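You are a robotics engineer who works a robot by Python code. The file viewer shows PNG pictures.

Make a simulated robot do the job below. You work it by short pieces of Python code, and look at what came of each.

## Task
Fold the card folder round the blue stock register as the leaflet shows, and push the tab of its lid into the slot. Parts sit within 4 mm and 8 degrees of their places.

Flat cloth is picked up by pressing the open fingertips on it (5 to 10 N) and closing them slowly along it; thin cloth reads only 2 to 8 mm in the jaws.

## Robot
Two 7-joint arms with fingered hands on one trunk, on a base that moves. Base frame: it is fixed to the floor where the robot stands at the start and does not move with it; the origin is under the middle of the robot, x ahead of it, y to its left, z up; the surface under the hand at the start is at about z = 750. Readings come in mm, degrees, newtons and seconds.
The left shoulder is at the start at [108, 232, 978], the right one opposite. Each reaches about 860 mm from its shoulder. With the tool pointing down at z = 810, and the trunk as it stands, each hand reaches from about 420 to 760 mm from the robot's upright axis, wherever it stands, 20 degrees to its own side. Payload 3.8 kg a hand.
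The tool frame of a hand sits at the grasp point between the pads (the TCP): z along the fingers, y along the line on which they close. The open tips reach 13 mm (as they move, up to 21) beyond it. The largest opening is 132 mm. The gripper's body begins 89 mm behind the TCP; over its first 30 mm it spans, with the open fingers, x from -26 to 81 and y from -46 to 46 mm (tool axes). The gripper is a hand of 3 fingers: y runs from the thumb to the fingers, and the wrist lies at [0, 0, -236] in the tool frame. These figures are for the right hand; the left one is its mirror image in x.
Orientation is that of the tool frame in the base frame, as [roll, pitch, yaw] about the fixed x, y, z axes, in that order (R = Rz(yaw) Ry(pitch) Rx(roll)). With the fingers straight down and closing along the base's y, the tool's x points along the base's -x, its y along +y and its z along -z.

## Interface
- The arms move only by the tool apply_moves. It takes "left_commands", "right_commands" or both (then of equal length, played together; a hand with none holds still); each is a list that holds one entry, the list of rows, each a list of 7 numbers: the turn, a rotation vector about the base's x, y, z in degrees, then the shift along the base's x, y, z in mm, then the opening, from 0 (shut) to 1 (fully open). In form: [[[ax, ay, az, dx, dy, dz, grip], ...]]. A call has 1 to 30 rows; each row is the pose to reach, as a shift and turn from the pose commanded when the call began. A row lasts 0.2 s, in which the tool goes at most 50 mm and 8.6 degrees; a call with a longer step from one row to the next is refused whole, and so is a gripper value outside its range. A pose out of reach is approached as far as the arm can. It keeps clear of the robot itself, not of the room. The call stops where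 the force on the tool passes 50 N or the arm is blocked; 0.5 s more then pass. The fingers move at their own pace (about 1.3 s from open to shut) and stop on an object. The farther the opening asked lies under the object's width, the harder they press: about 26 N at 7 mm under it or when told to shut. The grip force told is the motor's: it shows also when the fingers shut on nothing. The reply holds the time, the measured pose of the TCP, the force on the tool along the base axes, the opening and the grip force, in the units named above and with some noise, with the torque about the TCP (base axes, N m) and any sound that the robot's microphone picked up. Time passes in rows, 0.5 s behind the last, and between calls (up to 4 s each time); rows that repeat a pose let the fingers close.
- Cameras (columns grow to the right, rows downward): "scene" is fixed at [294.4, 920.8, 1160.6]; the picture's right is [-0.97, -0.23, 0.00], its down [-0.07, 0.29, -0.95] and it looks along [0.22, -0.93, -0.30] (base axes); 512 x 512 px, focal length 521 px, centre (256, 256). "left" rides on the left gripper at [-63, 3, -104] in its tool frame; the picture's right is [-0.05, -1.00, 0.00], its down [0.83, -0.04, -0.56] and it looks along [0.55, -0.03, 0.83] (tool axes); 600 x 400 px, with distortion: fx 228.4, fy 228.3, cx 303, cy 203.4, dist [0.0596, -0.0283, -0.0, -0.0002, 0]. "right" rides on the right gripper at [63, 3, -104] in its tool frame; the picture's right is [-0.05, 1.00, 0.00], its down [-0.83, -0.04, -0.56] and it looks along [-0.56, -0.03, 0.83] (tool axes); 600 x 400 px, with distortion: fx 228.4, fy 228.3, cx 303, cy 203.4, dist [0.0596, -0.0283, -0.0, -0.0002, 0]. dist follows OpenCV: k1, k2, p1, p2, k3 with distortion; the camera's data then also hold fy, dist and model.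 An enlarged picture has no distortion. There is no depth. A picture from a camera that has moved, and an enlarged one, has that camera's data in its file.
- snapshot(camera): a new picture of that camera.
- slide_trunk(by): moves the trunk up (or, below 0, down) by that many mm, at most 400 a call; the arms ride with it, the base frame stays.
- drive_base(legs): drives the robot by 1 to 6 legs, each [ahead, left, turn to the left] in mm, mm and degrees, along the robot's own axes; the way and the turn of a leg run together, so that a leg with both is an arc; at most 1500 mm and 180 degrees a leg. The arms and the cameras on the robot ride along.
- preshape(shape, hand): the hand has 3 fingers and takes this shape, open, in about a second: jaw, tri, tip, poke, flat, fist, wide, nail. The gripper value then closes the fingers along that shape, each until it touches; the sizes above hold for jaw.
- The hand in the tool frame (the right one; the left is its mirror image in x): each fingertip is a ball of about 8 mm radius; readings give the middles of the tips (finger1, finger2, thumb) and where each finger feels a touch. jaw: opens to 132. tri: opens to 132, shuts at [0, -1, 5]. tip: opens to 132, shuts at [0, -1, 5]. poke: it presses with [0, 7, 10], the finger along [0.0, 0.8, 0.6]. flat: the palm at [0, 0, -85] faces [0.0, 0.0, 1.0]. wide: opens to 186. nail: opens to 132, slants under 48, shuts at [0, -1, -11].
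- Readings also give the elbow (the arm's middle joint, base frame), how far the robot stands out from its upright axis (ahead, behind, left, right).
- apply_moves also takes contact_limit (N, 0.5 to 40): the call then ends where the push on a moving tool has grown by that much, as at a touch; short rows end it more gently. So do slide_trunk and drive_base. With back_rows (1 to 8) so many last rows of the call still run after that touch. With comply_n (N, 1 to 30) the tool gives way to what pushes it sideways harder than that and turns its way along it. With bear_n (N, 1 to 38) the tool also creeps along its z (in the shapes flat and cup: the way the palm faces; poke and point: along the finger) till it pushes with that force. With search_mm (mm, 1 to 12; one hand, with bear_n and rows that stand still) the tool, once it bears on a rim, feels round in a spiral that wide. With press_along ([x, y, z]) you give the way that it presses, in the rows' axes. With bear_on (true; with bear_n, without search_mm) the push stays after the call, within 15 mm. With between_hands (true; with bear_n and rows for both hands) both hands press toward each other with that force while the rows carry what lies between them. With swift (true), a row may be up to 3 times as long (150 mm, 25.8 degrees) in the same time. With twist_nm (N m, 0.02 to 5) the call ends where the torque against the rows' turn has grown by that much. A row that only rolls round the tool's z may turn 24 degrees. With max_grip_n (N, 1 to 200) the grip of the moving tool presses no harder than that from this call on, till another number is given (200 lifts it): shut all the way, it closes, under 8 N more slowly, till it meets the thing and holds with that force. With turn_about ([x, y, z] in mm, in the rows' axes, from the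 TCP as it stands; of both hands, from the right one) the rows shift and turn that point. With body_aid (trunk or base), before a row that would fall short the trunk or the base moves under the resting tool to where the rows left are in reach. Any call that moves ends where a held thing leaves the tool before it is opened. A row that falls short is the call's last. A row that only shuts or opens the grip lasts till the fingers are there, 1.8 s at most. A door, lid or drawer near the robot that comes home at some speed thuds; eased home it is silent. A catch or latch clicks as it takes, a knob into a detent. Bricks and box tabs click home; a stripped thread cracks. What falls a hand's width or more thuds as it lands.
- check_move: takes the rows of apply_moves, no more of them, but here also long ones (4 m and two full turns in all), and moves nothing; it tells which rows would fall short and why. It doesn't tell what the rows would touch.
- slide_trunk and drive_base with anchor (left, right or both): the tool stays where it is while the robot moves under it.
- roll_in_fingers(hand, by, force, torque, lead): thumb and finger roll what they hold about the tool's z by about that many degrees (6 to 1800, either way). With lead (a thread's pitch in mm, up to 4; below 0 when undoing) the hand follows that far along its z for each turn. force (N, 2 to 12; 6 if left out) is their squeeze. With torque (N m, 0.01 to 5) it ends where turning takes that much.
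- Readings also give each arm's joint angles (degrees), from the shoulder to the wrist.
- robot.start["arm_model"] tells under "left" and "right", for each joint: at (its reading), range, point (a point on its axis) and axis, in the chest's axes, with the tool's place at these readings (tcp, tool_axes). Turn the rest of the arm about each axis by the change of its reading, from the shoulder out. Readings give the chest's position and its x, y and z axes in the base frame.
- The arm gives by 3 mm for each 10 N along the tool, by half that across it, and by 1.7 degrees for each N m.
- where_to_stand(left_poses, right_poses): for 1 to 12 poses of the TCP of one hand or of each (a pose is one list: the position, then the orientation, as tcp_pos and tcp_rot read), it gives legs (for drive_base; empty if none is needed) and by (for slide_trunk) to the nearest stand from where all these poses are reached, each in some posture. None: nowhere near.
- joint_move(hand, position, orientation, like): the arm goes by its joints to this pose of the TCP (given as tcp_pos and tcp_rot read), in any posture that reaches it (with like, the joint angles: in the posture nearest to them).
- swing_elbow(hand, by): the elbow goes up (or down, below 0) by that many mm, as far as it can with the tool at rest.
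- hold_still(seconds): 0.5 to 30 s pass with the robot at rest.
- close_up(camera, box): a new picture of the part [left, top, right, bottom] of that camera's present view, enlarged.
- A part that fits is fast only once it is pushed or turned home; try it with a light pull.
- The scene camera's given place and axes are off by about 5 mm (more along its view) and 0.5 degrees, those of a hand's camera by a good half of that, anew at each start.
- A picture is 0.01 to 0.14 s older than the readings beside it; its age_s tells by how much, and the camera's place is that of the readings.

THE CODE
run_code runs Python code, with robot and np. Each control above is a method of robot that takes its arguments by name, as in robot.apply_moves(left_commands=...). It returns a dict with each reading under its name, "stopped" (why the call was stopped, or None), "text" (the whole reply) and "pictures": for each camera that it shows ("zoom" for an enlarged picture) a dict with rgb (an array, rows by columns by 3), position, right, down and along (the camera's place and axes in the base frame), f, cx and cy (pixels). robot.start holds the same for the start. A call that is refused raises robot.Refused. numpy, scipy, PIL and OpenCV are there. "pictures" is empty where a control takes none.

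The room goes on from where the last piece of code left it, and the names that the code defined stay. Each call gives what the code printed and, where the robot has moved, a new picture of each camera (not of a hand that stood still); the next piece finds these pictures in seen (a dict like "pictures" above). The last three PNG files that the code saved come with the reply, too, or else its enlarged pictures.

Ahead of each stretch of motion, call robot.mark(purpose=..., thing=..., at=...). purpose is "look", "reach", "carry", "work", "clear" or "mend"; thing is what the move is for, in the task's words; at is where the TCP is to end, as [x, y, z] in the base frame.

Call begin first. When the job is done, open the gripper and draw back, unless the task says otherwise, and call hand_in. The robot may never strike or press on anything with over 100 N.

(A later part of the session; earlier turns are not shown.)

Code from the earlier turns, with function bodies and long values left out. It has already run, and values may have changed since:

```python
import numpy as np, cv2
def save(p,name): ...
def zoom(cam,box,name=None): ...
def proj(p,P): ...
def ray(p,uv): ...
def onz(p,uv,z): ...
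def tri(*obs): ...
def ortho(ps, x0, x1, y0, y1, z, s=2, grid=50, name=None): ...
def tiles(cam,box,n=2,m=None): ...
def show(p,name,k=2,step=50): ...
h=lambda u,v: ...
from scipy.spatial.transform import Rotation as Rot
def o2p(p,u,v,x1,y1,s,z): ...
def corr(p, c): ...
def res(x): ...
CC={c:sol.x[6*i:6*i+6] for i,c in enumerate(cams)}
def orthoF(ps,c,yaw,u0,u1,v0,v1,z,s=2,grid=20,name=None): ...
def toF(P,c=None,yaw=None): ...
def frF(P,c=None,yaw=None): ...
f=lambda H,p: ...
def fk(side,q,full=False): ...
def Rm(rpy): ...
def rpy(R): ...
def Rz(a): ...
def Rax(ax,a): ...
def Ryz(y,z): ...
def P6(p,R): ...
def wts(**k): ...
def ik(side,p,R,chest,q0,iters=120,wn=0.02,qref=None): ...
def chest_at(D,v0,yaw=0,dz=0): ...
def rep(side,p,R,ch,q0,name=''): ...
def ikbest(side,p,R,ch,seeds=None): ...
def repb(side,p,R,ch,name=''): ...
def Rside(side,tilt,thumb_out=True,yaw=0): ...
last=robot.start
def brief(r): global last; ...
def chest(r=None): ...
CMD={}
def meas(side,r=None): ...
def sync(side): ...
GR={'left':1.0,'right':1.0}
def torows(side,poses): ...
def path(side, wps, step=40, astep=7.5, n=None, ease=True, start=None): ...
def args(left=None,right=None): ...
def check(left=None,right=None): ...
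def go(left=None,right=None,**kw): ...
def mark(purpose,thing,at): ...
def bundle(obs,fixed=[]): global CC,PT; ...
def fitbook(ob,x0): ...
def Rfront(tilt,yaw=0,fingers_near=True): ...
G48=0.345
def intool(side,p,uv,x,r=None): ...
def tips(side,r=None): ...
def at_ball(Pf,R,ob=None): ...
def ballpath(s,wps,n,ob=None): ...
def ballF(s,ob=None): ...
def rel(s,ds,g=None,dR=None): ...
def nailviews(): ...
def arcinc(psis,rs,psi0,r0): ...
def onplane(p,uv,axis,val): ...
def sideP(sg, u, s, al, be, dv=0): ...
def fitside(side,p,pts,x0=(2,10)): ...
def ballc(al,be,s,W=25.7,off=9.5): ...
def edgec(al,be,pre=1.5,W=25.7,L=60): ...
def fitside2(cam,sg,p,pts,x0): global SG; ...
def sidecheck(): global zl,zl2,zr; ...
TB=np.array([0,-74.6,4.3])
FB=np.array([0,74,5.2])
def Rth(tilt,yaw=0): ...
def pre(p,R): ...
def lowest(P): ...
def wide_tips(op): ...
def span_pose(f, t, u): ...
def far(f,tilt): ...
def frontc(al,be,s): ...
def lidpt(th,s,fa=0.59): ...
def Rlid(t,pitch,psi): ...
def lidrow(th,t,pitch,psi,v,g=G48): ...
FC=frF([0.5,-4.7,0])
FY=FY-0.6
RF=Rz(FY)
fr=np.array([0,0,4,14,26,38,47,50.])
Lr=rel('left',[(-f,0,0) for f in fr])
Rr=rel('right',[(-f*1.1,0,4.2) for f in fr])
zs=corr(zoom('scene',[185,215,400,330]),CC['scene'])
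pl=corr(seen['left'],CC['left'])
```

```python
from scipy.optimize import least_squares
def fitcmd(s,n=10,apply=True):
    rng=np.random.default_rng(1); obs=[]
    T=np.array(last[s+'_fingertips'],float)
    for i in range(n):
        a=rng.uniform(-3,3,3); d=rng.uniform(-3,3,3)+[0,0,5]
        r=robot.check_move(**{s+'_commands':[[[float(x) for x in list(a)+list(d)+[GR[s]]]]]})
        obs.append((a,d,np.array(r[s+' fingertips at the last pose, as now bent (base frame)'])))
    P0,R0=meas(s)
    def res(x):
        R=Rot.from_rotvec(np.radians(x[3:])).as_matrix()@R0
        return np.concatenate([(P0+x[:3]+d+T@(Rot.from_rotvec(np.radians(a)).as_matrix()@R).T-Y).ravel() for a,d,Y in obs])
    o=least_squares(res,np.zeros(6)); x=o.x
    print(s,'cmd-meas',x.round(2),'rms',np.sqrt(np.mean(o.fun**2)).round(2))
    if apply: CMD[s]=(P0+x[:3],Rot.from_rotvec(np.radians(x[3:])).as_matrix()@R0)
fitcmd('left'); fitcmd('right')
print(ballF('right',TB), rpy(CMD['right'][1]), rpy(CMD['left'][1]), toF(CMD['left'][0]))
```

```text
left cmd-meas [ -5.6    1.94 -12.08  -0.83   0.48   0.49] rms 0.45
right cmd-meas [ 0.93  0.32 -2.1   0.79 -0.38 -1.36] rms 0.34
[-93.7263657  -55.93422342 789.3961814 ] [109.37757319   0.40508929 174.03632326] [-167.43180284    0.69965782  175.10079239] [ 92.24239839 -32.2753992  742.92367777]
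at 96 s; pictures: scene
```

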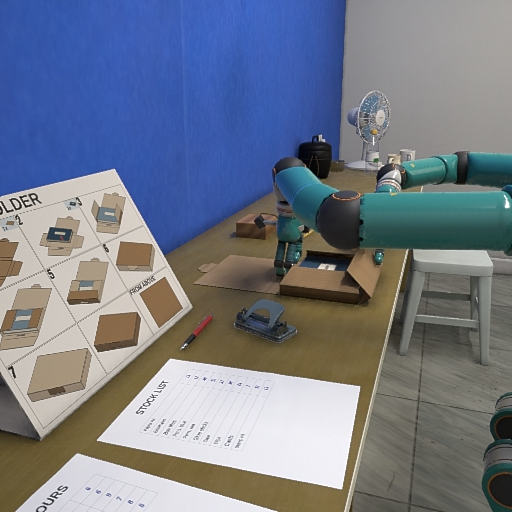

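```python
Rr0=CMD['right'][1]
wp=[((-90,-56,791),Rr0,1.0),((-82,-56,795),Rr0,1.0),((-72,-56,797),Rr0,1.0),((-62,-56,794),Rr0,1.0),((-54,-56,789.6),Rr0,1.0),((-48,-56,789.3),Rr0,1.0)]
Rr=[(at_ball(b,R,TB),R,g) for b,R,g in wp]
Lr=rel('left',[(5,0,0),(9,0,1),(9,0,2)])
mark('mend','front wall and flap',Rr[-1][0])
r=go(left=Lr,right=Rr); CMD['left']=Lr[-1][:2]
print(tips('left'),tips('right'))
```

```text
t 97.4 stopped: None
  l F [ 98.3 -34.5 756.1] rot [-168.4, 0.2, 175.4] f [-7.4, 1.9, 17.8] tq [0.61, 0.03, 0.18] op 44.4 g 0.1 q [112, 48, -64, 75, -90, 86, -28] tips [[-12.4, 31.8, -11.4], [11.8, 32.1, -10.6], [-0.1, -33.1, -11.9]]
  r F [-51.4 -36.1 862.7] rot [110.1, -0.1, 175.5] f [-1.9, -0.6, 3.0] tq [-0.08, 0.13, -0.05] op 131.9 g 0.0 q [100, 64, -61, 106, -40, 42, 118] tips [[12.1, 74.0, 6.1], [-11.4, 73.6, 6.6], [-0.3, -75.1, 4.0]]
  > left_touch: [[-11.3, 33.3, -2.2], [12.7, 31.9, -3.5], -]
  > right_touch: [-, -, [-2.1, -84.0, 10.3]]
  > left joints allow a turn about the tool's z of: [140.0, -200.0]
  > right joints allow a turn about the tool's z of: [130.0, -310.0]
[[110.4  -1.  760.9]
 [ 86.2  -1.  760. ]
 [ 98.5 -64.5 774.4]] [[-63.6  -5.  930.1]
 [-40.1  -4.5 929.5]
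 [-51.  -58.1 790.8]]
at 97 s; pictures: scene, right
```

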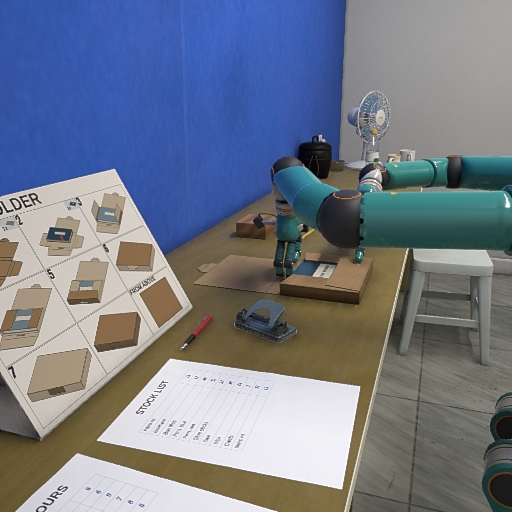

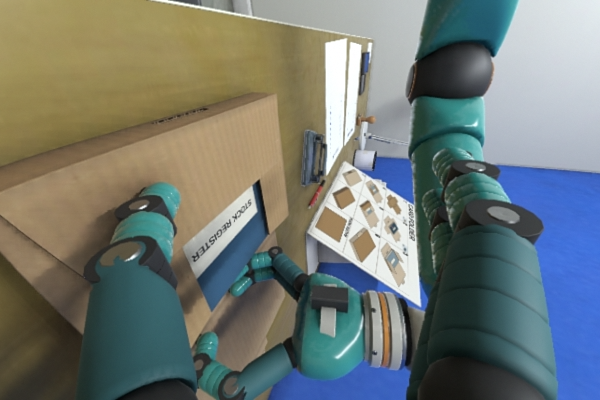

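```python
zs=corr(zoom('scene',[185,215,400,330]),CC['scene'])
pl=corr(robot.snapshot(camera='left')['pictures']['left'],CC['left'])
a=orthoF(zs,FC,FY,-160,330,-160,160,752.2,s=2,name='os.png')
c=orthoF(pl,FC,FY,-100,120,-150,150,769.8,s=3,name='ob.png')
z=zoom('scene',[270,210,400,340],'s.png')
```

```text
at 97 s; pictures: os.png, ob.png, s.png
```

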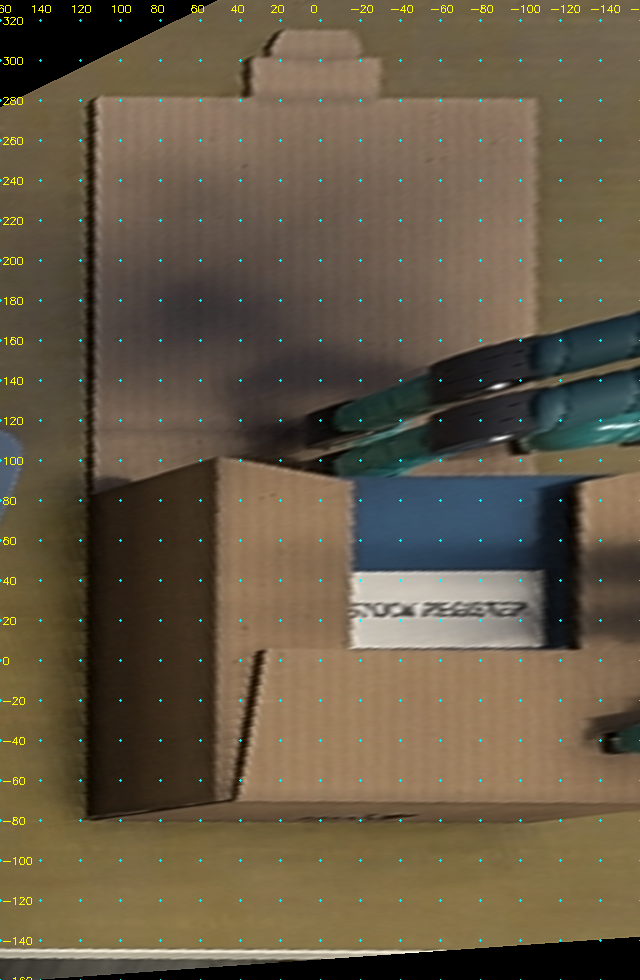

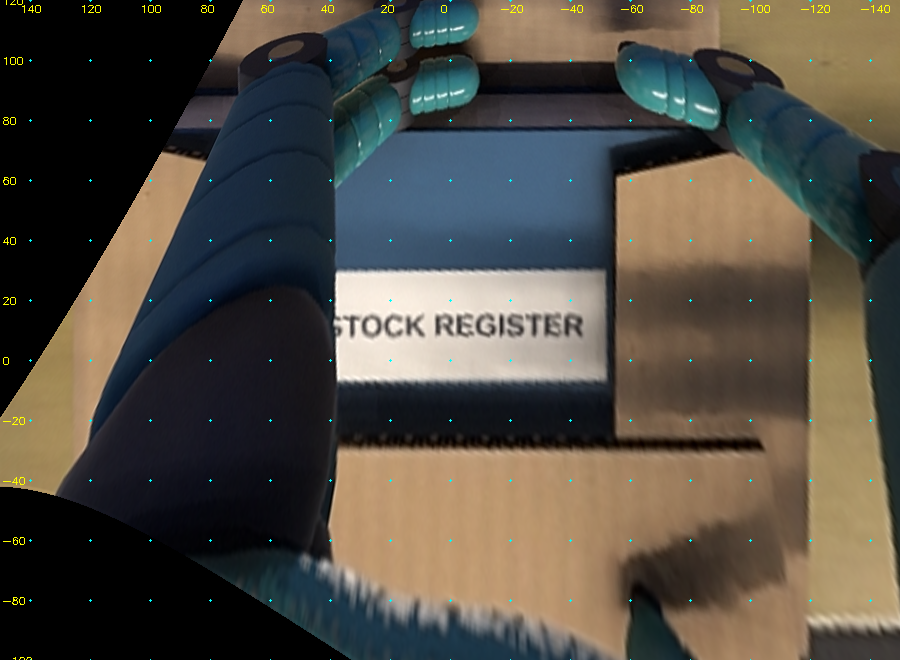

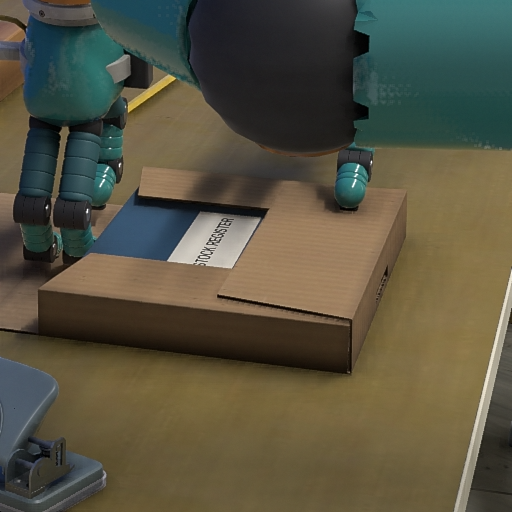

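```python
FC=frF((1.0,0,0)); FC[2]=0   # box centre moved +1 mm
RP=Rside('left',0,False,-4.6)
print('finger/thumb offsets',(RF.T@RP@np.array([[12,74,6],[-12,74,6],[0,-74.6,4.3]]).T).T.round(1))
p0,R0=CMD['left']; print(toF(p0))
Rh=Rside('left',6,False,-2.3)
Lr=[(frF((100,-32,752)),R0,G48),(frF((102,-30,764)),R0,G48),(frF((104,-20,776)),Rh,0.45),(frF((104,-8,781)),RP,0.7),(frF((103,-1,782.5)),RP,0.9),(frF((102,0,782.5)),RP,1.0),(frF((101,0,782.5)),RP,1.0)]
r=check(left=Lr)
mark('mend','card folder',Lr[-1][0])
r=go(left=Lr)
print(tips('left'),tips('right'))
```

```text
finger/thumb offsets [[ -6.   74.7  -6. ]
 [ 17.9  72.8  -6. ]
 [ -6.  -74.4  -4.3]]
[100.24239839 -32.2753992  744.92367777]
CHECK every row is in reach
left fingertips at the last pose, as now bent (base frame): [[516.0, -152.0, 794.0], [492.0, -148.0, 794.0], [494.0, -213.0, 794.0]]
t 99.9 stopped: None
  l F [100.9  -1.2 782.3] rot [179.6, -0.4, 170.6] f [-0.1, -0.2, 0.1] tq [-0.02, -0.01, 0.01] op 131.4 g 0.1 q [119, 46, -68, 72, -91, 97, -33] tips [[-11.3, 73.9, 5.6], [12.5, 74.4, 5.3], [0.1, -75.1, 3.6]]
  r F [-50.9 -34.3 862.1] rot [110.0, -0.1, 175.4] f [-0.4, 0.3, 4.7] tq [-0.03, 0.09, -0.05] op 131.1 g 0.0 q [100, 64, -61, 106, -40, 42, 118] tips [[12.1, 74.0, 6.1], [-11.4, 73.6, 6.6], [-0.3, -75.1, 4.0]]
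  > right_touch: [-, -, [-0.4, -82.5, 10.1]]
  > left joints allow a turn about the tool's z of: [130.0, -200.0]
[[117.9  71.7 777.1]
 [ 94.2  74.  777.6]
 [ 94.9 -76.  778.2]] [[-63.1  -3.3 929.6]
 [-39.6  -2.8 929. ]
 [-50.6 -56.2 790.2]]
at 100 s; pictures: scene, left
```

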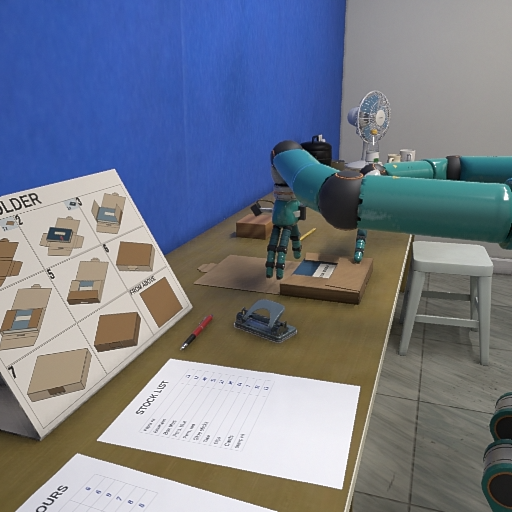

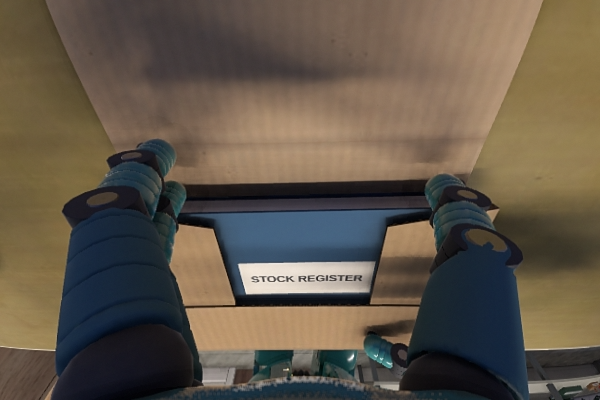

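```python
ds=[0,0,5,15,27,37,42]
Lr=rel('left',[(-3.5,0,-0.5)]+[(-6-d,0,-1) for d in ds[1:]]); Rr=rel('right',[(-d,0,0.6) for d in ds])
mark('mend','card folder',Lr[-1][0])
r=go(left=Lr,right=Rr)
print(tips('left'),tips('right'))
zs=corr(zoom('scene',[185,215,430,340]),CC['scene'])
a=orthoF(zs,FC,FY,-220,300,-160,160,752.2,s=2,name='os.png')
```

```text
t 101.8 stopped: None
  l F [ 54.3  -1.  782.5] rot [179.6, -0.3, 171.0] f [2.5, -0.9, 1.0] tq [-0.03, -0.01, 0.12] op 131.8 g 0.0 q [117, 51, -66, 86, -90, 98, -23] tips [[-11.3, 73.9, 5.6], [12.5, 74.4, 5.3], [0.1, -75.1, 3.6]]
  r F [-90.5 -35.4 863.9] rot [109.9, 0.2, 175.3] f [-0.3, 0.4, 3.0] tq [-0.05, -0.06, -0.02] op 132.2 g 0.0 q [99, 69, -62, 116, -41, 36, 121] tips [[12.1, 74.0, 6.1], [-11.4, 73.6, 6.6], [-0.5, -74.8, 3.9]]
  > left_touch: [-, [16.9, 74.1, 9.3], [6.3, -80.4, 8.6]]
  > right_touch: [-, -, [-5.3, -84.2, 10.1]]
  > left joints allow a turn about the tool's z of: [140.0, -190.0]
  > right joints allow a turn about the tool's z of: [130.0, -320.0]
[[ 70.8  72.  777.4]
 [ 47.1  74.2 777.8]
 [ 48.9 -75.9 778.4]] [[-102.9   -4.5  931.4]
 [ -79.4   -4.1  930.9]
 [ -89.6  -57.2  792.2]]
at 102 s; pictures: scene, right, left, os.png
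```

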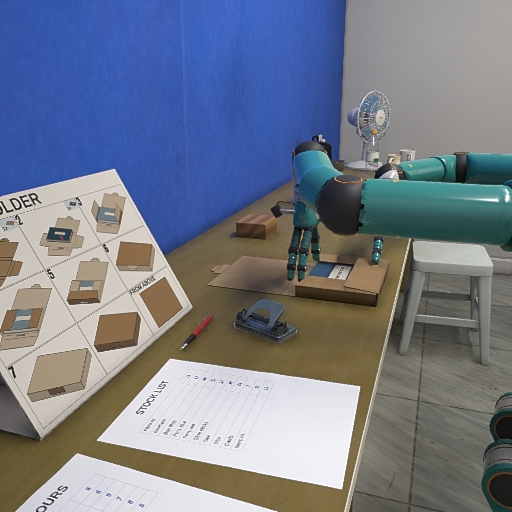

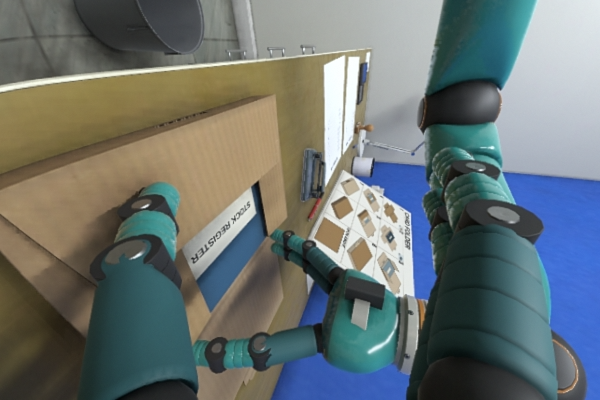

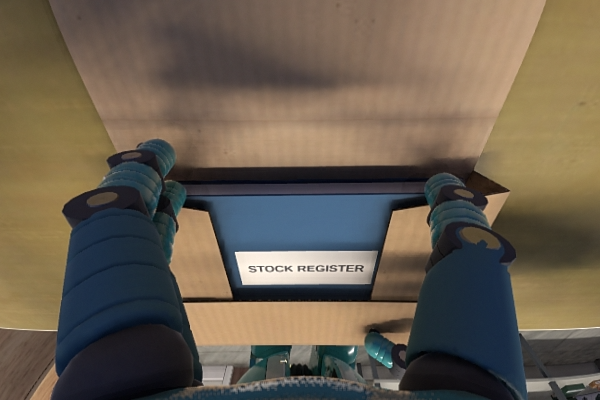

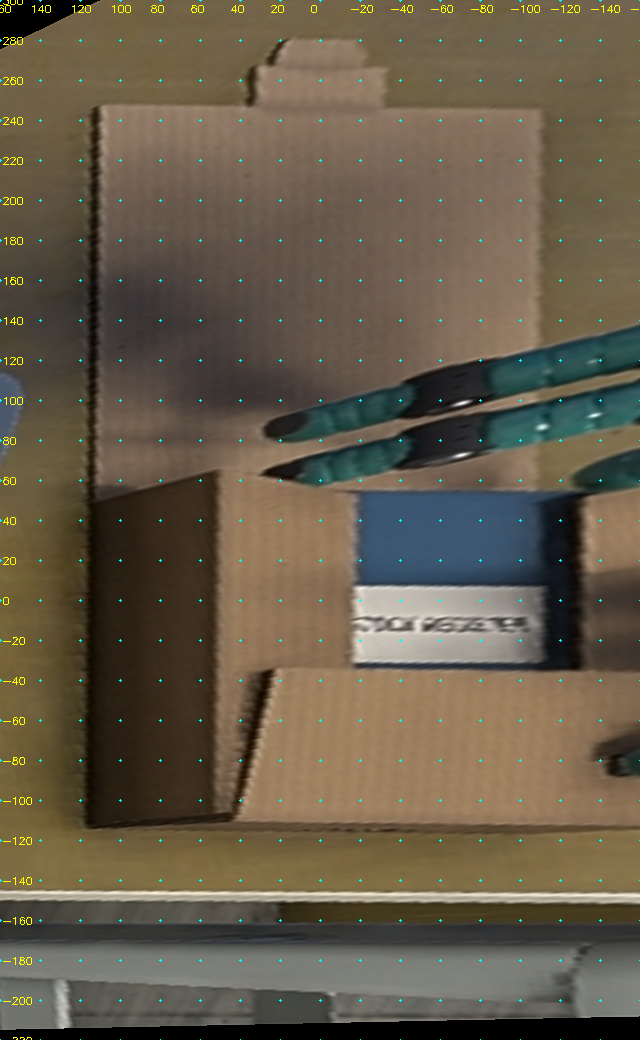

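```python
pl=corr(zoom('left',[120,100,540,380]),CC['left'])
save(zoom('left',[370,140,530,260]),'a.png'); save(zoom('left',[110,130,270,250]),'b.png')
z=zoom('scene',[275,235,345,305],'s.png')
```

```text
at 102 s; pictures: a.png, b.png, s.png
```

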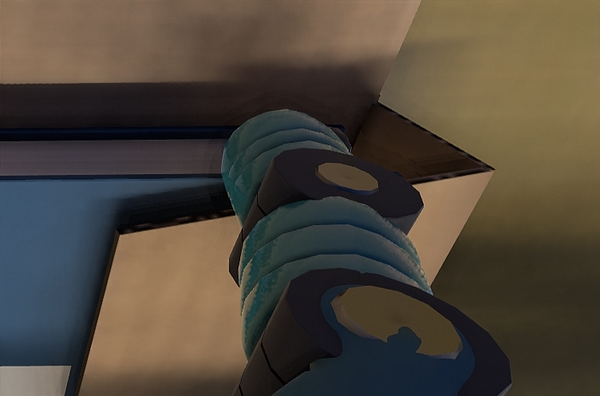

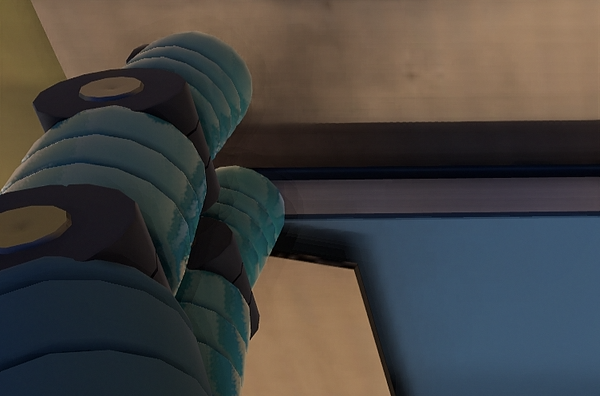

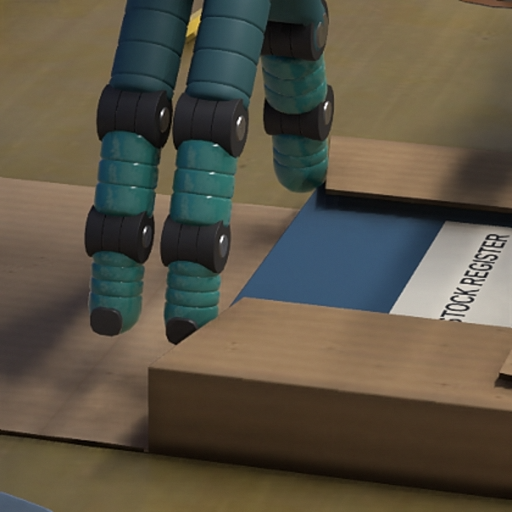

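```python
pa=corr(zoom('left',[370,140,530,260]),CC['left']); pb=corr(zoom('left',[110,130,270,250]),CC['left']); pz=corr(zoom('scene',[275,235,345,305]),CC['scene'])
print(pa['rgb'].shape)
for n,o in [('R inner',[(pa,(119,234)),(pz,(325,189))]),('L inner',[(pb,(356,268)),(pz,(243,298))])]:
    X,e=tri(*o); print(n,toF(X).round(1),e)
for z in [775,776,777]: print('R outer',toF(onz(pa,(494,171),z)).round(1))
print('R bottom',toF(onz(pa,(380,99),750.3)).round(1))
for z in [769.8,771.3]: print('book top',toF(onz(pa,(100,178),z)).round(1),toF(onz(pb,(450,215),z)).round(1))
for z in [750.3,751.8]:print('book bot',toF(onz(pa,(100,127),z)).round(1),toF(onz(pb,(450,167),z)).round(1))
for z in [780,783,786]: print('R inner',toF(onz(pa,(119,234),z)).round(1),toF(onz(pb,(356,268),z)).round(1))
```

```text
(396, 600, 3)
R inner [ 35.5 -51.2 778.9] [0.2, 0.2]
L inner [ 36.7  54.4 778.5] [0.0, 0.0]
R outer [  45.1 -113.4  775. ]
R outer [  45.8 -112.4  776. ]
R outer [  46.4 -111.4  777. ]
R bottom [  46.7 -108.5  750.3]
book top [ 41.6 -49.4 769.8] [ 42.   39.  769.8]
book top [ 42.5 -48.7 771.3] [ 43.   38.5 771.3]
book bot [ 41.4 -55.1 750.3] [ 41.4  43.8 750.3]
book bot [ 42.2 -54.5 751.8] [ 42.2  43.3 751.8]
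R inner [ 36.6 -50.5 780. ] [ 37.8  53.6 780. ]
R inner [ 38.7 -49.1 783. ] [ 40.  52. 783.]
R inner [ 40.9 -47.8 786. ] [ 42.1  50.4 786. ]
at 102 s; pictures: 278_zoom.png, 279_zoom.png, 280_zoom.png
```

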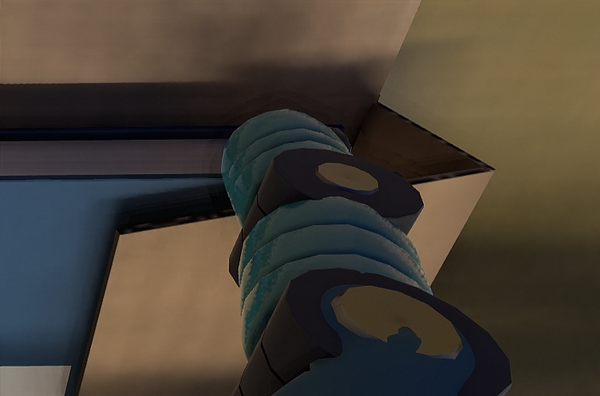

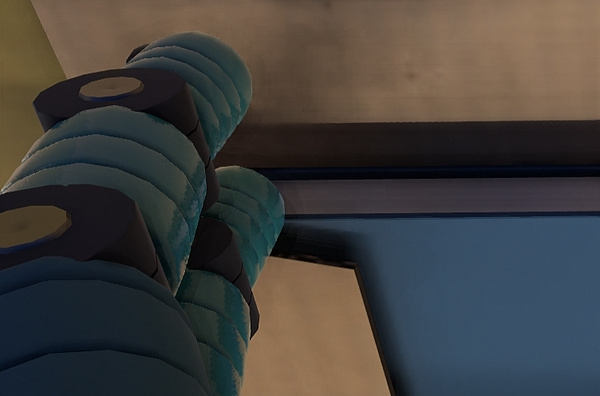

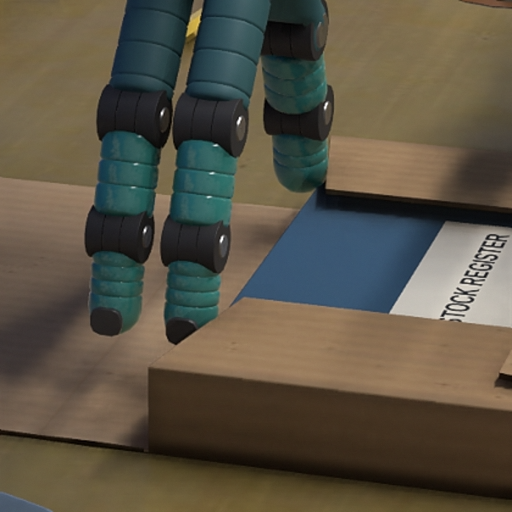

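```python
pl=corr(zoom('left',[150,70,520,320]),CC['left'])
b=orthoF(pl,FC,FY,20,120,-130,70,750.3,s=5,grid=10,name='ol.png')
prof=b[:,350:600].astype(float).mean((1,2)); us=120-np.arange(len(prof))/5
d=prof-cv2.GaussianBlur(prof.reshape(-1,1),(1,0),0,sigmaY=12).ravel() if False else prof-np.convolve(prof,np.ones(31)/31,'same')
m=(us>70)&(us<90); print('crease',us[m][np.argmin(d[m])])
```

```text
crease 79.4
at 102 s; pictures: ol.png
```

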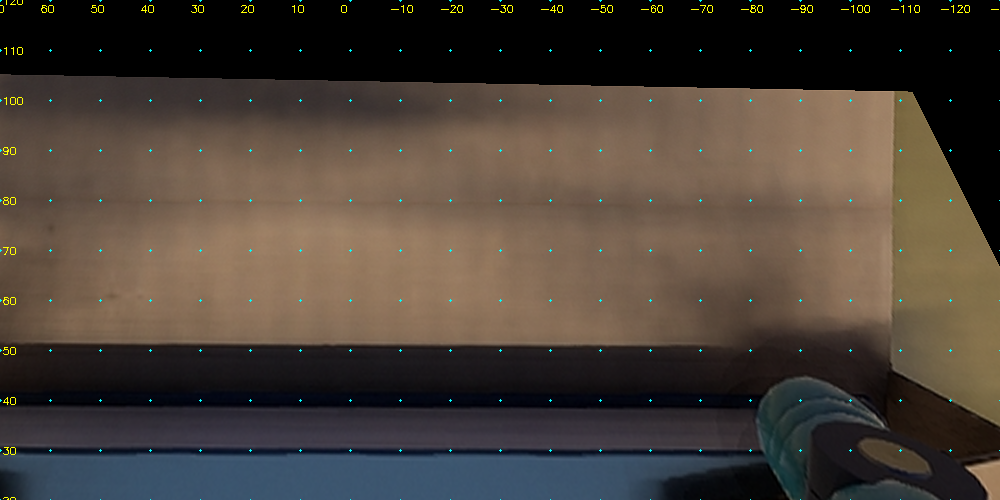

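```python
ds=np.array([5,16,31,47,63,77,86,90.])
Lr=rel('left',[(-d,0,0.5) for d in ds]); Rr=rel('right',[(-max(d-4.5,0),0,-0.3) for d in ds])
r=check(left=Lr,right=Rr)
mark('mend','card folder',Lr[-1][0])
r=go(left=Lr,right=Rr)
print(tips('left'),tips('right'))
zs=corr(zoom('scene',[215,215,470,345]),CC['scene'])
a=orthoF(zs,FC,FY,-240,220,-160,160,752.2,s=2,name='os.png')
```

```text
CHECK every row is in reach
left fingertips at the last pose, as now bent (base frame): [[385.0, -98.0, 777.0], [362.0, -94.0, 778.0], [349.0, -243.0, 778.0]]
right fingertips at the last pose, as now bent (base frame): [[210.0, -161.0, 929.0], [234.0, -163.0, 929.0], [217.0, -214.0, 789.0]]
t 103.9 stopped: None
  l F [-37.3   1.2 781.3] rot [179.6, -0.2, 171.1] f [7.1, -0.7, 1.9] tq [0.03, -0.02, 0.2] op 131.9 g 0.2 q [115, 55, -64, 108, -87, 98, -6] tips [[-11.3, 73.9, 5.6], [12.1, 73.7, 5.6], [0.1, -75.1, 3.6]]
  r F [-177.4  -35.   861.7] rot [109.9, -0.2, 175.2] f [-1.3, 0.2, 5.0] tq [-0.05, 0.09, -0.03] op 132.2 g 0.0 q [98, 78, -65, 135, -45, 25, 127] tips [[12.1, 74.0, 6.1], [-11.4, 73.6, 6.6], [-0.6, -73.8, 5.0]]
  > left_touch: [-, [16.6, 74.7, 8.2], [7.5, -78.7, 7.5]]
  > right_touch: [-, -, [0.4, -82.3, 12.0]]
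  > left joints allow a turn about the tool's z of: [160.0, -180.0]
  > right joints allow a turn about the tool's z of: [140.0, -320.0]
[[-21.   74.2 776.2]
 [-44.3  75.6 776.3]
 [-42.6 -73.6 777.2]] [[-189.4   -4.1  929.2]
 [-165.9   -3.7  928.6]
 [-177.   -55.4  790.6]]
at 104 s; pictures: scene, right, left, os.png
```

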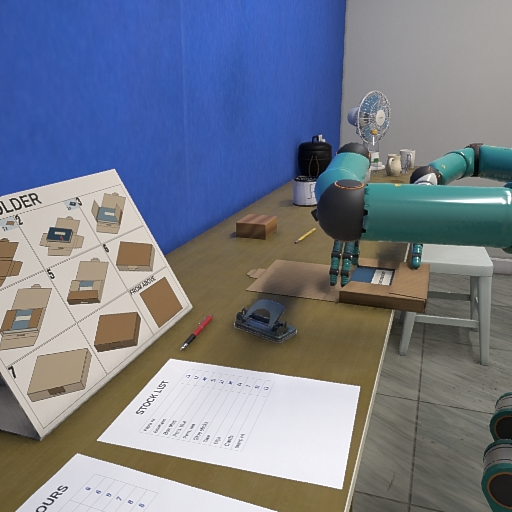

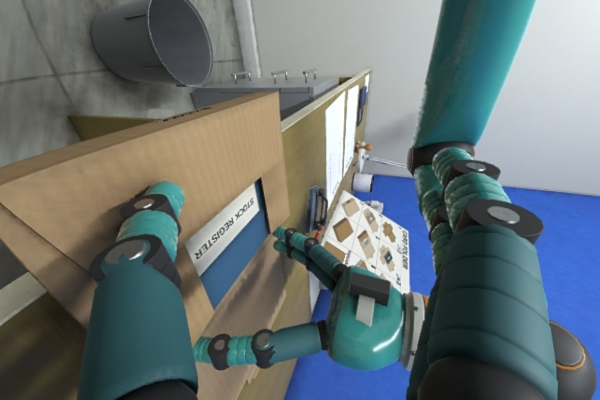

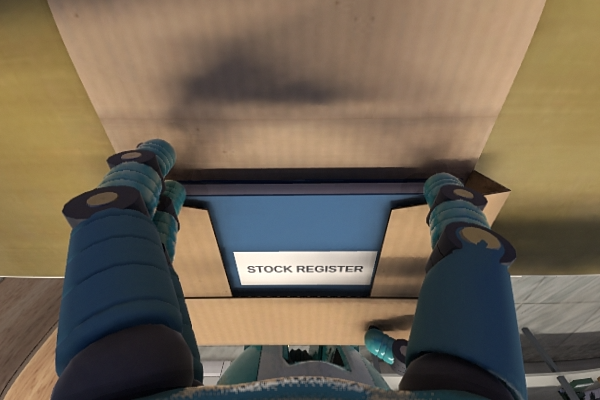

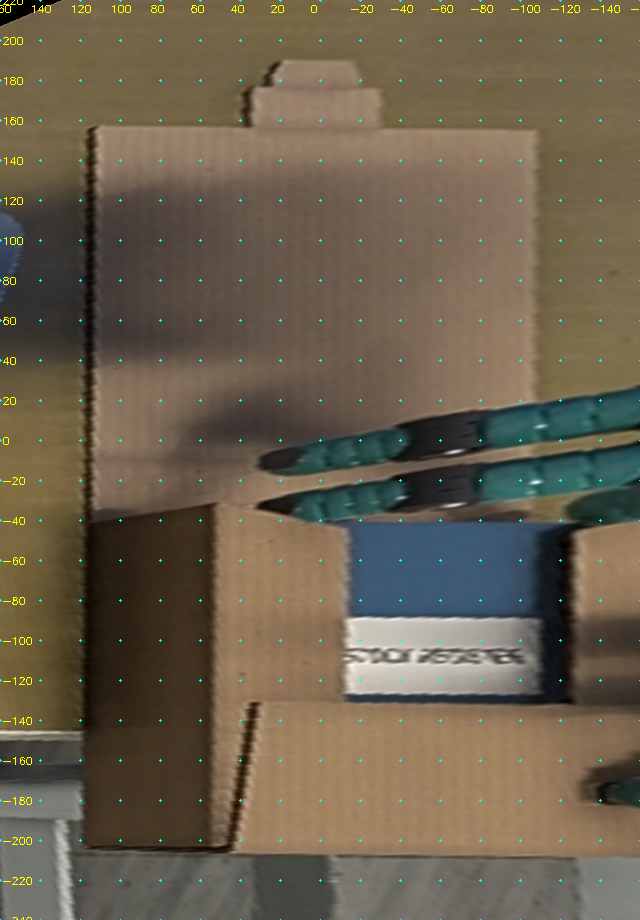

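```python
FC=frF((-124.2,1.5,0)); FC[2]=0; FY=FY-0.45; RF=Rz(FY)
def bookcheck(name='ol.png',box=[150,70,520,320]):
    pl=corr(zoom('left',box),CC['left'])
    b=orthoF(pl,FC,FY,55,135,-125,125,750.3,s=4,grid=10,name=name)
    return b
b=bookcheck()
print(toF(CMD['left'][0]),ballF('right',TB))
R0=Rside('left',0,False,0); R1=CMD['left'][1]
Lr=[(frF((91,0,786)),R1,1.0),(frF((92,0,797)),R1,0.8),(frF((86,0,805)),Rside('left',0,False,-3),0.55),(frF((72,0,807)),Rside('left',0,False,-1),0.42),(frF((59,0,804)),R0,0.42),(frF((53,0,798)),R0,0.42),(frF((52,0,796)),R0,0.42)]
r=check(left=Lr)
mark('mend','blue stock register',Lr[-1][0])
r=go(left=Lr)
print(tips('left'),tips('right'))
```

```text
[ 87.2090914   -0.81509358 782.        ] [-51.84678764 -57.90898558 789.6       ]
CHECK every row is in reach
left fingertips at the last pose, as now bent (base frame): [[345.0, -93.0, 791.0], [321.0, -90.0, 791.0], [320.0, -240.0, 792.0]]
t 105.7 stopped: None
  l F [ 51.6  -0.9 797.5] rot [179.9, -0.8, 174.8] f [-0.6, 0.1, 0.4] tq [-0.01, 0.03, 0.02] op 57.8 g 6.0 q [117, 56, -64, 114, -83, 98, 4] tips [[-12.0, 31.8, -5.5], [12.1, 32.2, -5.5], [-0.2, -35.1, -2.0]]
  r F [-52.8 -37.3 861.1] rot [109.8, -0.1, 175.4] f [-1.1, 1.6, 5.1] tq [0.04, 0.07, -0.03] op 130.4 g 0.1 q [99, 78, -65, 135, -45, 25, 128] tips [[12.1, 74.0, 6.1], [-11.4, 73.6, 6.6], [-0.4, -74.2, 3.5]]
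  > right_touch: [-, -, [0.1, -83.0, 11.5]]
  > left joints allow a turn about the tool's z of: [170.0, -170.0]
[[ 63.6  30.9 802.9]
 [ 39.5  31.3 803.2]
 [ 52.  -36.  799.4]] [[-65.2  -6.6 928.7]
 [-41.7  -6.  928.1]
 [-52.2 -59.1 790.1]]
at 106 s; pictures: scene, left, ol.png
```

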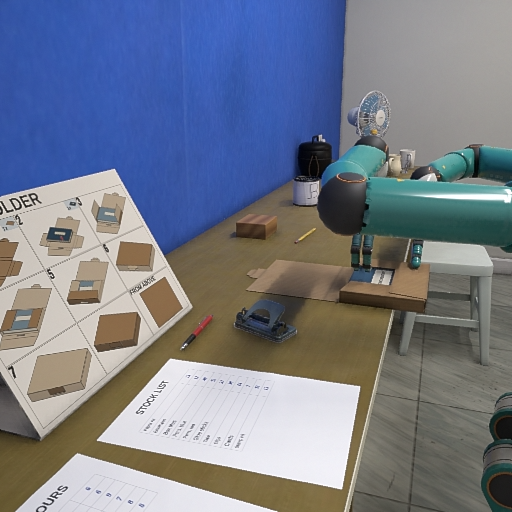

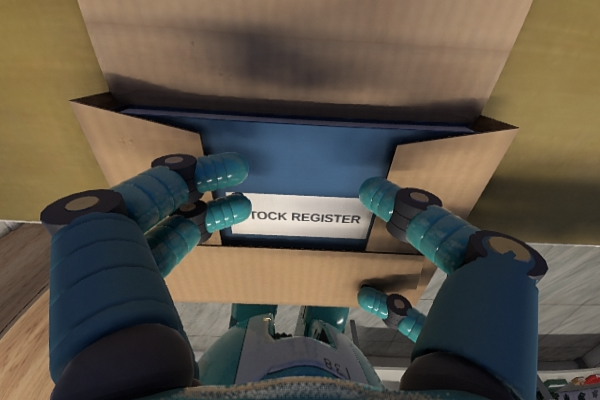

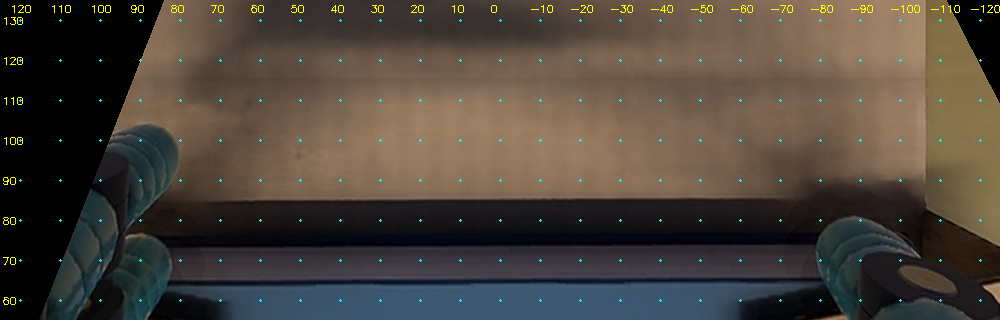

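```python
FC=frF((1.0,1.0,0)); FC[2]=0
R5=Rside('left',5,False,0)
Lr=[(frF((51,8,801)),Rside('left',1,False),0.62),(frF((51,28,803)),Rside('left',2,False),0.82),(frF((51,52,803)),Rside('left',3,False),1.0),(frF((51,69,797)),Rside('left',4,False),1.0)]
Lr+=[(at_ball(b,R5,TB),R5,1.0) for b in [(51,0,788),(51,0,780),(51,0,776),(51,0,774.5),(51,0,774.5),(53,0,774.5),(56,0,774.5),(58.5,0,774.5),(58.5,0,774.5),(58.5,0,774.5)]]
r=check(left=Lr)
mark('mend','blue stock register',Lr[-1][0])
r=go(left=Lr)
print(tips('left'),tips('right'))
b=bookcheck(box=[200,30,600,300])
```

```text
CHECK every row is in reach
left fingertips at the last pose, as now bent (base frame): [[356.0, -59.0, 776.0], [332.0, -57.0, 776.0], [338.0, -125.0, 777.0]]
t 109.0 stopped: None
  l F [ 57.5  74.  774. ] rot [-174.3, -0.8, 174.2] f [-2.2, 0.1, 6.6] tq [-0.47, 0.02, -0.22] op 131.8 g 0.1 q [106, 73, -59, 123, -84, 90, -6] tips [[-12.5, 74.5, 5.0], [11.4, 73.8, 4.6], [0.2, -75.4, 5.0]]
  r F [-53.8 -38.4 861.6] rot [109.9, 0.1, 175.4] f [0.3, 2.8, 5.7] tq [0.01, 0.02, 0.01] op 132.0 g 0.0 q [99, 78, -65, 135, -45, 25, 128] tips [[12.1, 74.0, 6.1], [-11.4, 73.6, 6.6], [0.2, -75.6, 3.8]]
  > left_mean force: [-2.8, 0.2, 5.96]
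  > left_touch: [-, -, [0.4, -76.6, 10.0]]
  > right_mean force: [0.18, 1.45, 5.58]
  > right_touch: [-, -, [3.4, -83.1, 11.1]]
  > left joints allow a turn about the tool's z of: [160.0, -170.0]
[[ 70.3 147.5 761.5]
 [ 46.4 147.  762.3]
 [ 56.7  -1.5 776.5]] [[-66.4  -7.6 929.1]
 [-42.9  -7.  928.6]
 [-53.6 -60.5 789.2]]
at 109 s; pictures: scene, left, ol.png
```

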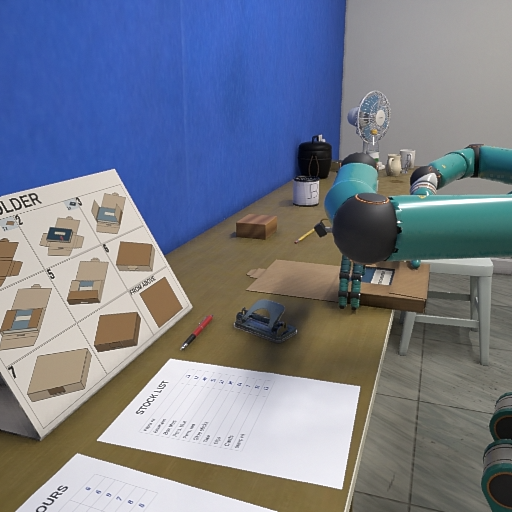

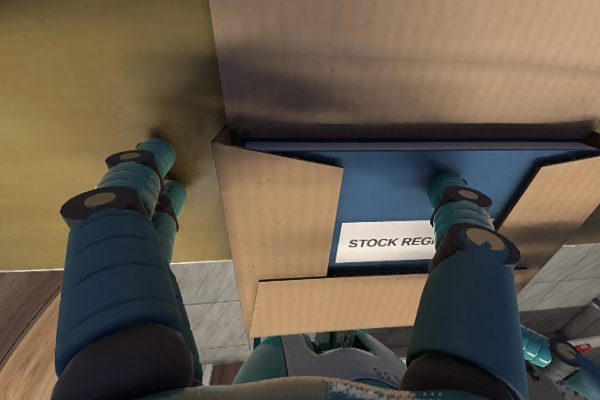

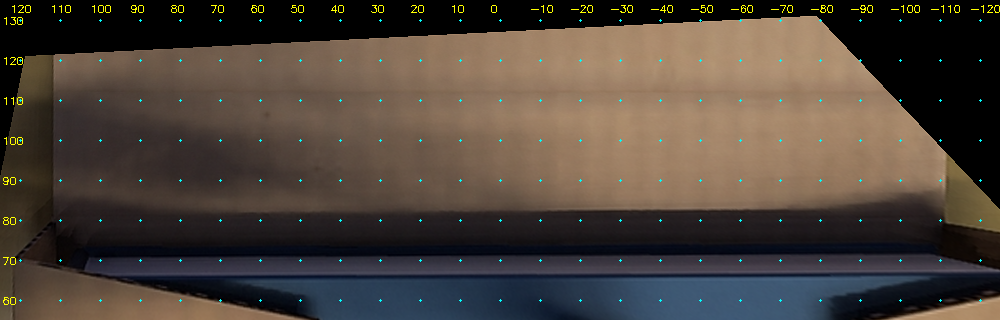

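```python
FC=frF((-0.8,0,0)); FC[2]=0
RL=Rside('left',70,False)
print(ballF('left',FB))
W=[((60,147,772),Rside('left',7,False),1.0),((72,146,780),Rside('left',20,False),1.0),((98,140,778),Rside('left',48,False),1.0),((111,133,767),Rside('left',67,False),1.0),((113,127,761.5),RL,1.0)]
p0,R0=CMD['left']
Lr=[(p-R@FB,R,g) for p,R,g in path('left',[(frF(b),R,g) for b,R,g in W],step=25,astep=7.0,start=(p0+R0@FB,R0,1.0))]
n=len(Lr); print(n)
Rr=rel('right',[(0,0,0)]*(n-5)+[(-4*f,0,-5.3*f) for f in (0.15,0.45,0.75,0.95,1)])
r=check(left=Lr,right=Rr)
print([toF(p+R@TB).round(0).tolist() for p,R,g in Lr])
```

```text
[ 59.3        147.95609197 760.6520814 ]
11
CHECK every row is in reach
left fingertips at the last pose, as now bent (base frame): [[411.0, -44.0, 762.0], [387.0, -42.0, 762.0], [395.0, -94.0, 903.0]]
right fingertips at the last pose, as now bent (base frame): [[206.0, -160.0, 924.0], [230.0, -162.0, 924.0], [213.0, -213.0, 784.0]]
[[60.0, -0.0, 791.0], [65.0, 2.0, 814.0], [72.0, 7.0, 833.0], [79.0, 13.0, 848.0], [85.0, 20.0, 862.0], [91.0, 29.0, 876.0], [97.0, 39.0, 887.0], [102.0, 51.0, 896.0], [107.0, 64.0, 902.0], [111.0, 75.0, 904.0], [113.0, 77.0, 901.0]]
at 109 s; pictures: scene
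```

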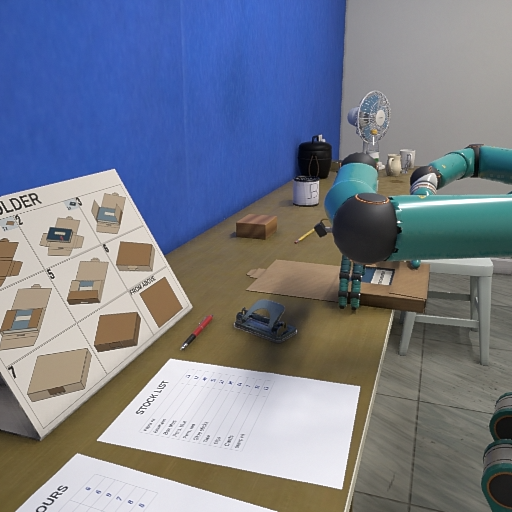

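```python
mark('reach','lid',Lr[-1][0])
r=go(left=Lr,right=Rr)
print(tips('left'),tips('right'))
z=zoom('scene',[240,225,440,345],'s.png'); show(r['pictures']['left'] if 'left' in r['pictures'] else robot.snapshot(camera='left')['pictures']['left'],'l.png')
```

```text
t 111.6 stopped: None
  l F [112.5 104.2 832. ] rot [-110.0, -0.4, 174.0] f [1.0, -1.0, -0.1] tq [0.02, -0.01, -0.01] op 131.8 g 0.1 q [60, 97, -36, 109, -15, 47, -89] tips [[-12.5, 74.5, 5.0], [11.4, 73.8, 4.6], [-0.2, -75.0, 3.7]]
  r F [-57.9 -37.8 856.8] rot [110.0, 0.1, 175.4] f [-0.6, 0.9, 5.1] tq [-0.02, -0.04, 0.01] op 132.0 g 0.1 q [98, 78, -66, 136, -46, 24, 127] tips [[12.1, 74.0, 6.1], [-11.4, 73.6, 6.6], [0.2, -75.6, 3.8]]
  > right_touch: [-, -, [-5.6, -82.9, 11.7]]
  > left joints allow a turn about the tool's z of: [120.0, -270.0]
  > right joints allow a turn about the tool's z of: [150.0, -320.0]
[[124.7 124.9 760.2]
 [100.8 125.3 761.2]
 [112.8  75.1 901.2]] [[-70.5  -6.9 924.2]
 [-47.   -6.3 923.7]
 [-57.6 -60.1 784.5]]
at 112 s; pictures: scene, right, left, s.png, l.png
```

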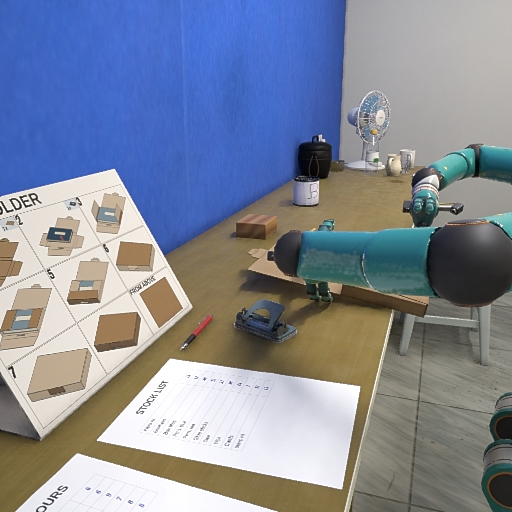

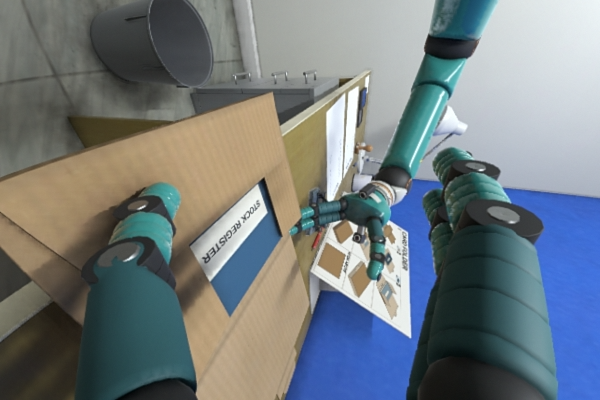

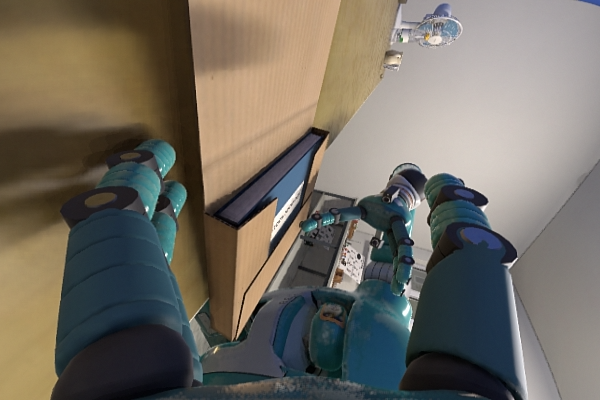

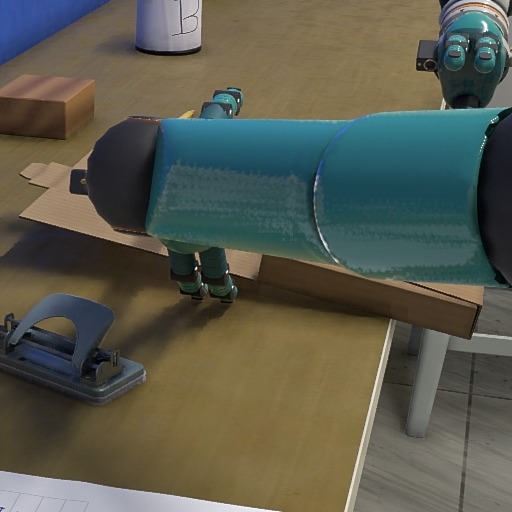

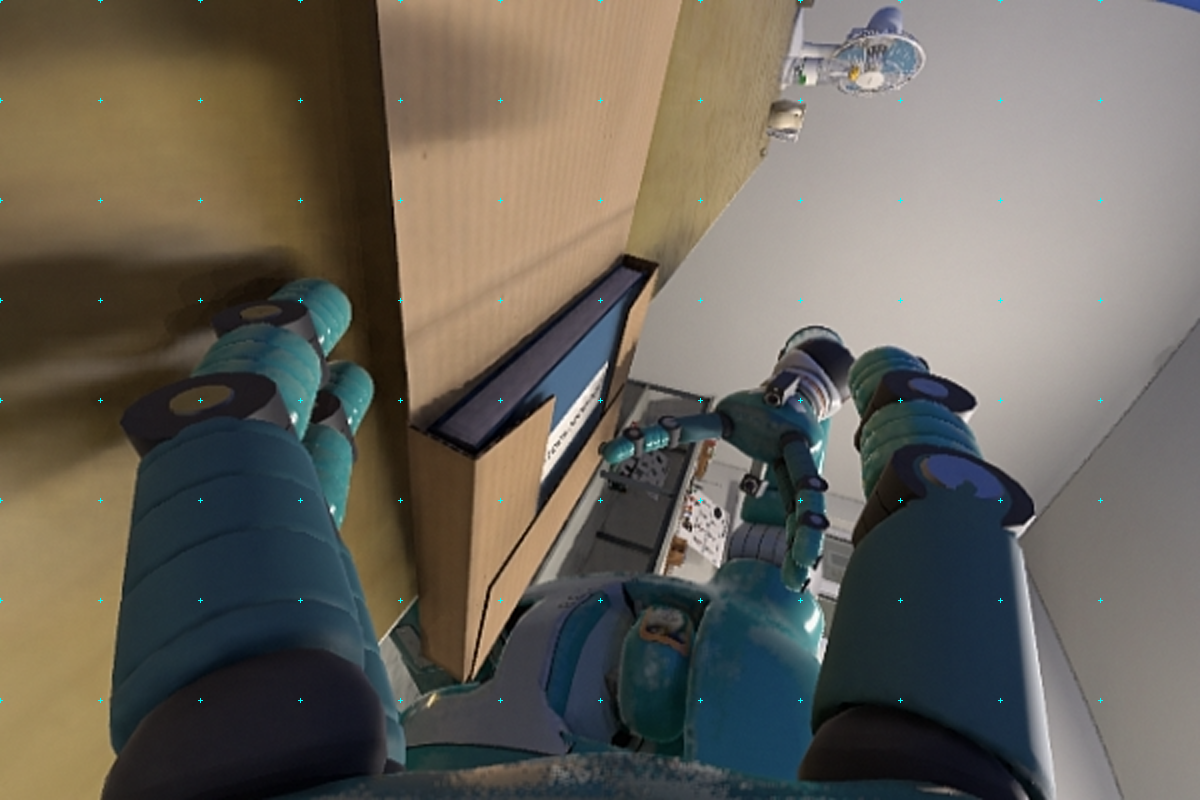

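```python
pl=corr(seen['left'],CC['left']); pz=corr(zoom('scene',[240,225,440,345]),CC['scene'])
def onv(p,uv,v):
    o,d=ray(p,uv); oF=toF(o); dF=RF.T@d; return (oF+dF*(v-oF[1])/dF[1]).round(1)
def onu(p,uv,u):
    o,d=ray(p,uv); oF=toF(o); dF=RF.T@d; return (oF+dF*(u-oF[0])/dF[0]).round(1)
for q in [(378,0),(392,200),(404,330),(411,428),(424,650)]: print('L',onv(pl,(q[0]/2,q[1]/2),111))
print(pz['rgb'].shape)
for q in [(20,216),(150,252),(259,279),(390,316),(471,337)]: print('S',onv(pz,q,111.5))
```

```text
L [182.8 111.  785.3]
L [148.1 111.  779.4]
L [114.3 111.  774.6]
L [ 78.4 111.  769. ]
L [-72.6 111.  745.3]
(512, 512, 3)
S [275.9 111.5 799.1]
S [166.1 111.5 781.2]
S [ 78.7 111.5 769.6]
S [-21.6 111.5 752.6]
S [-80.9 111.5 744. ]
at 112 s; pictures: 300_zoom.png
```

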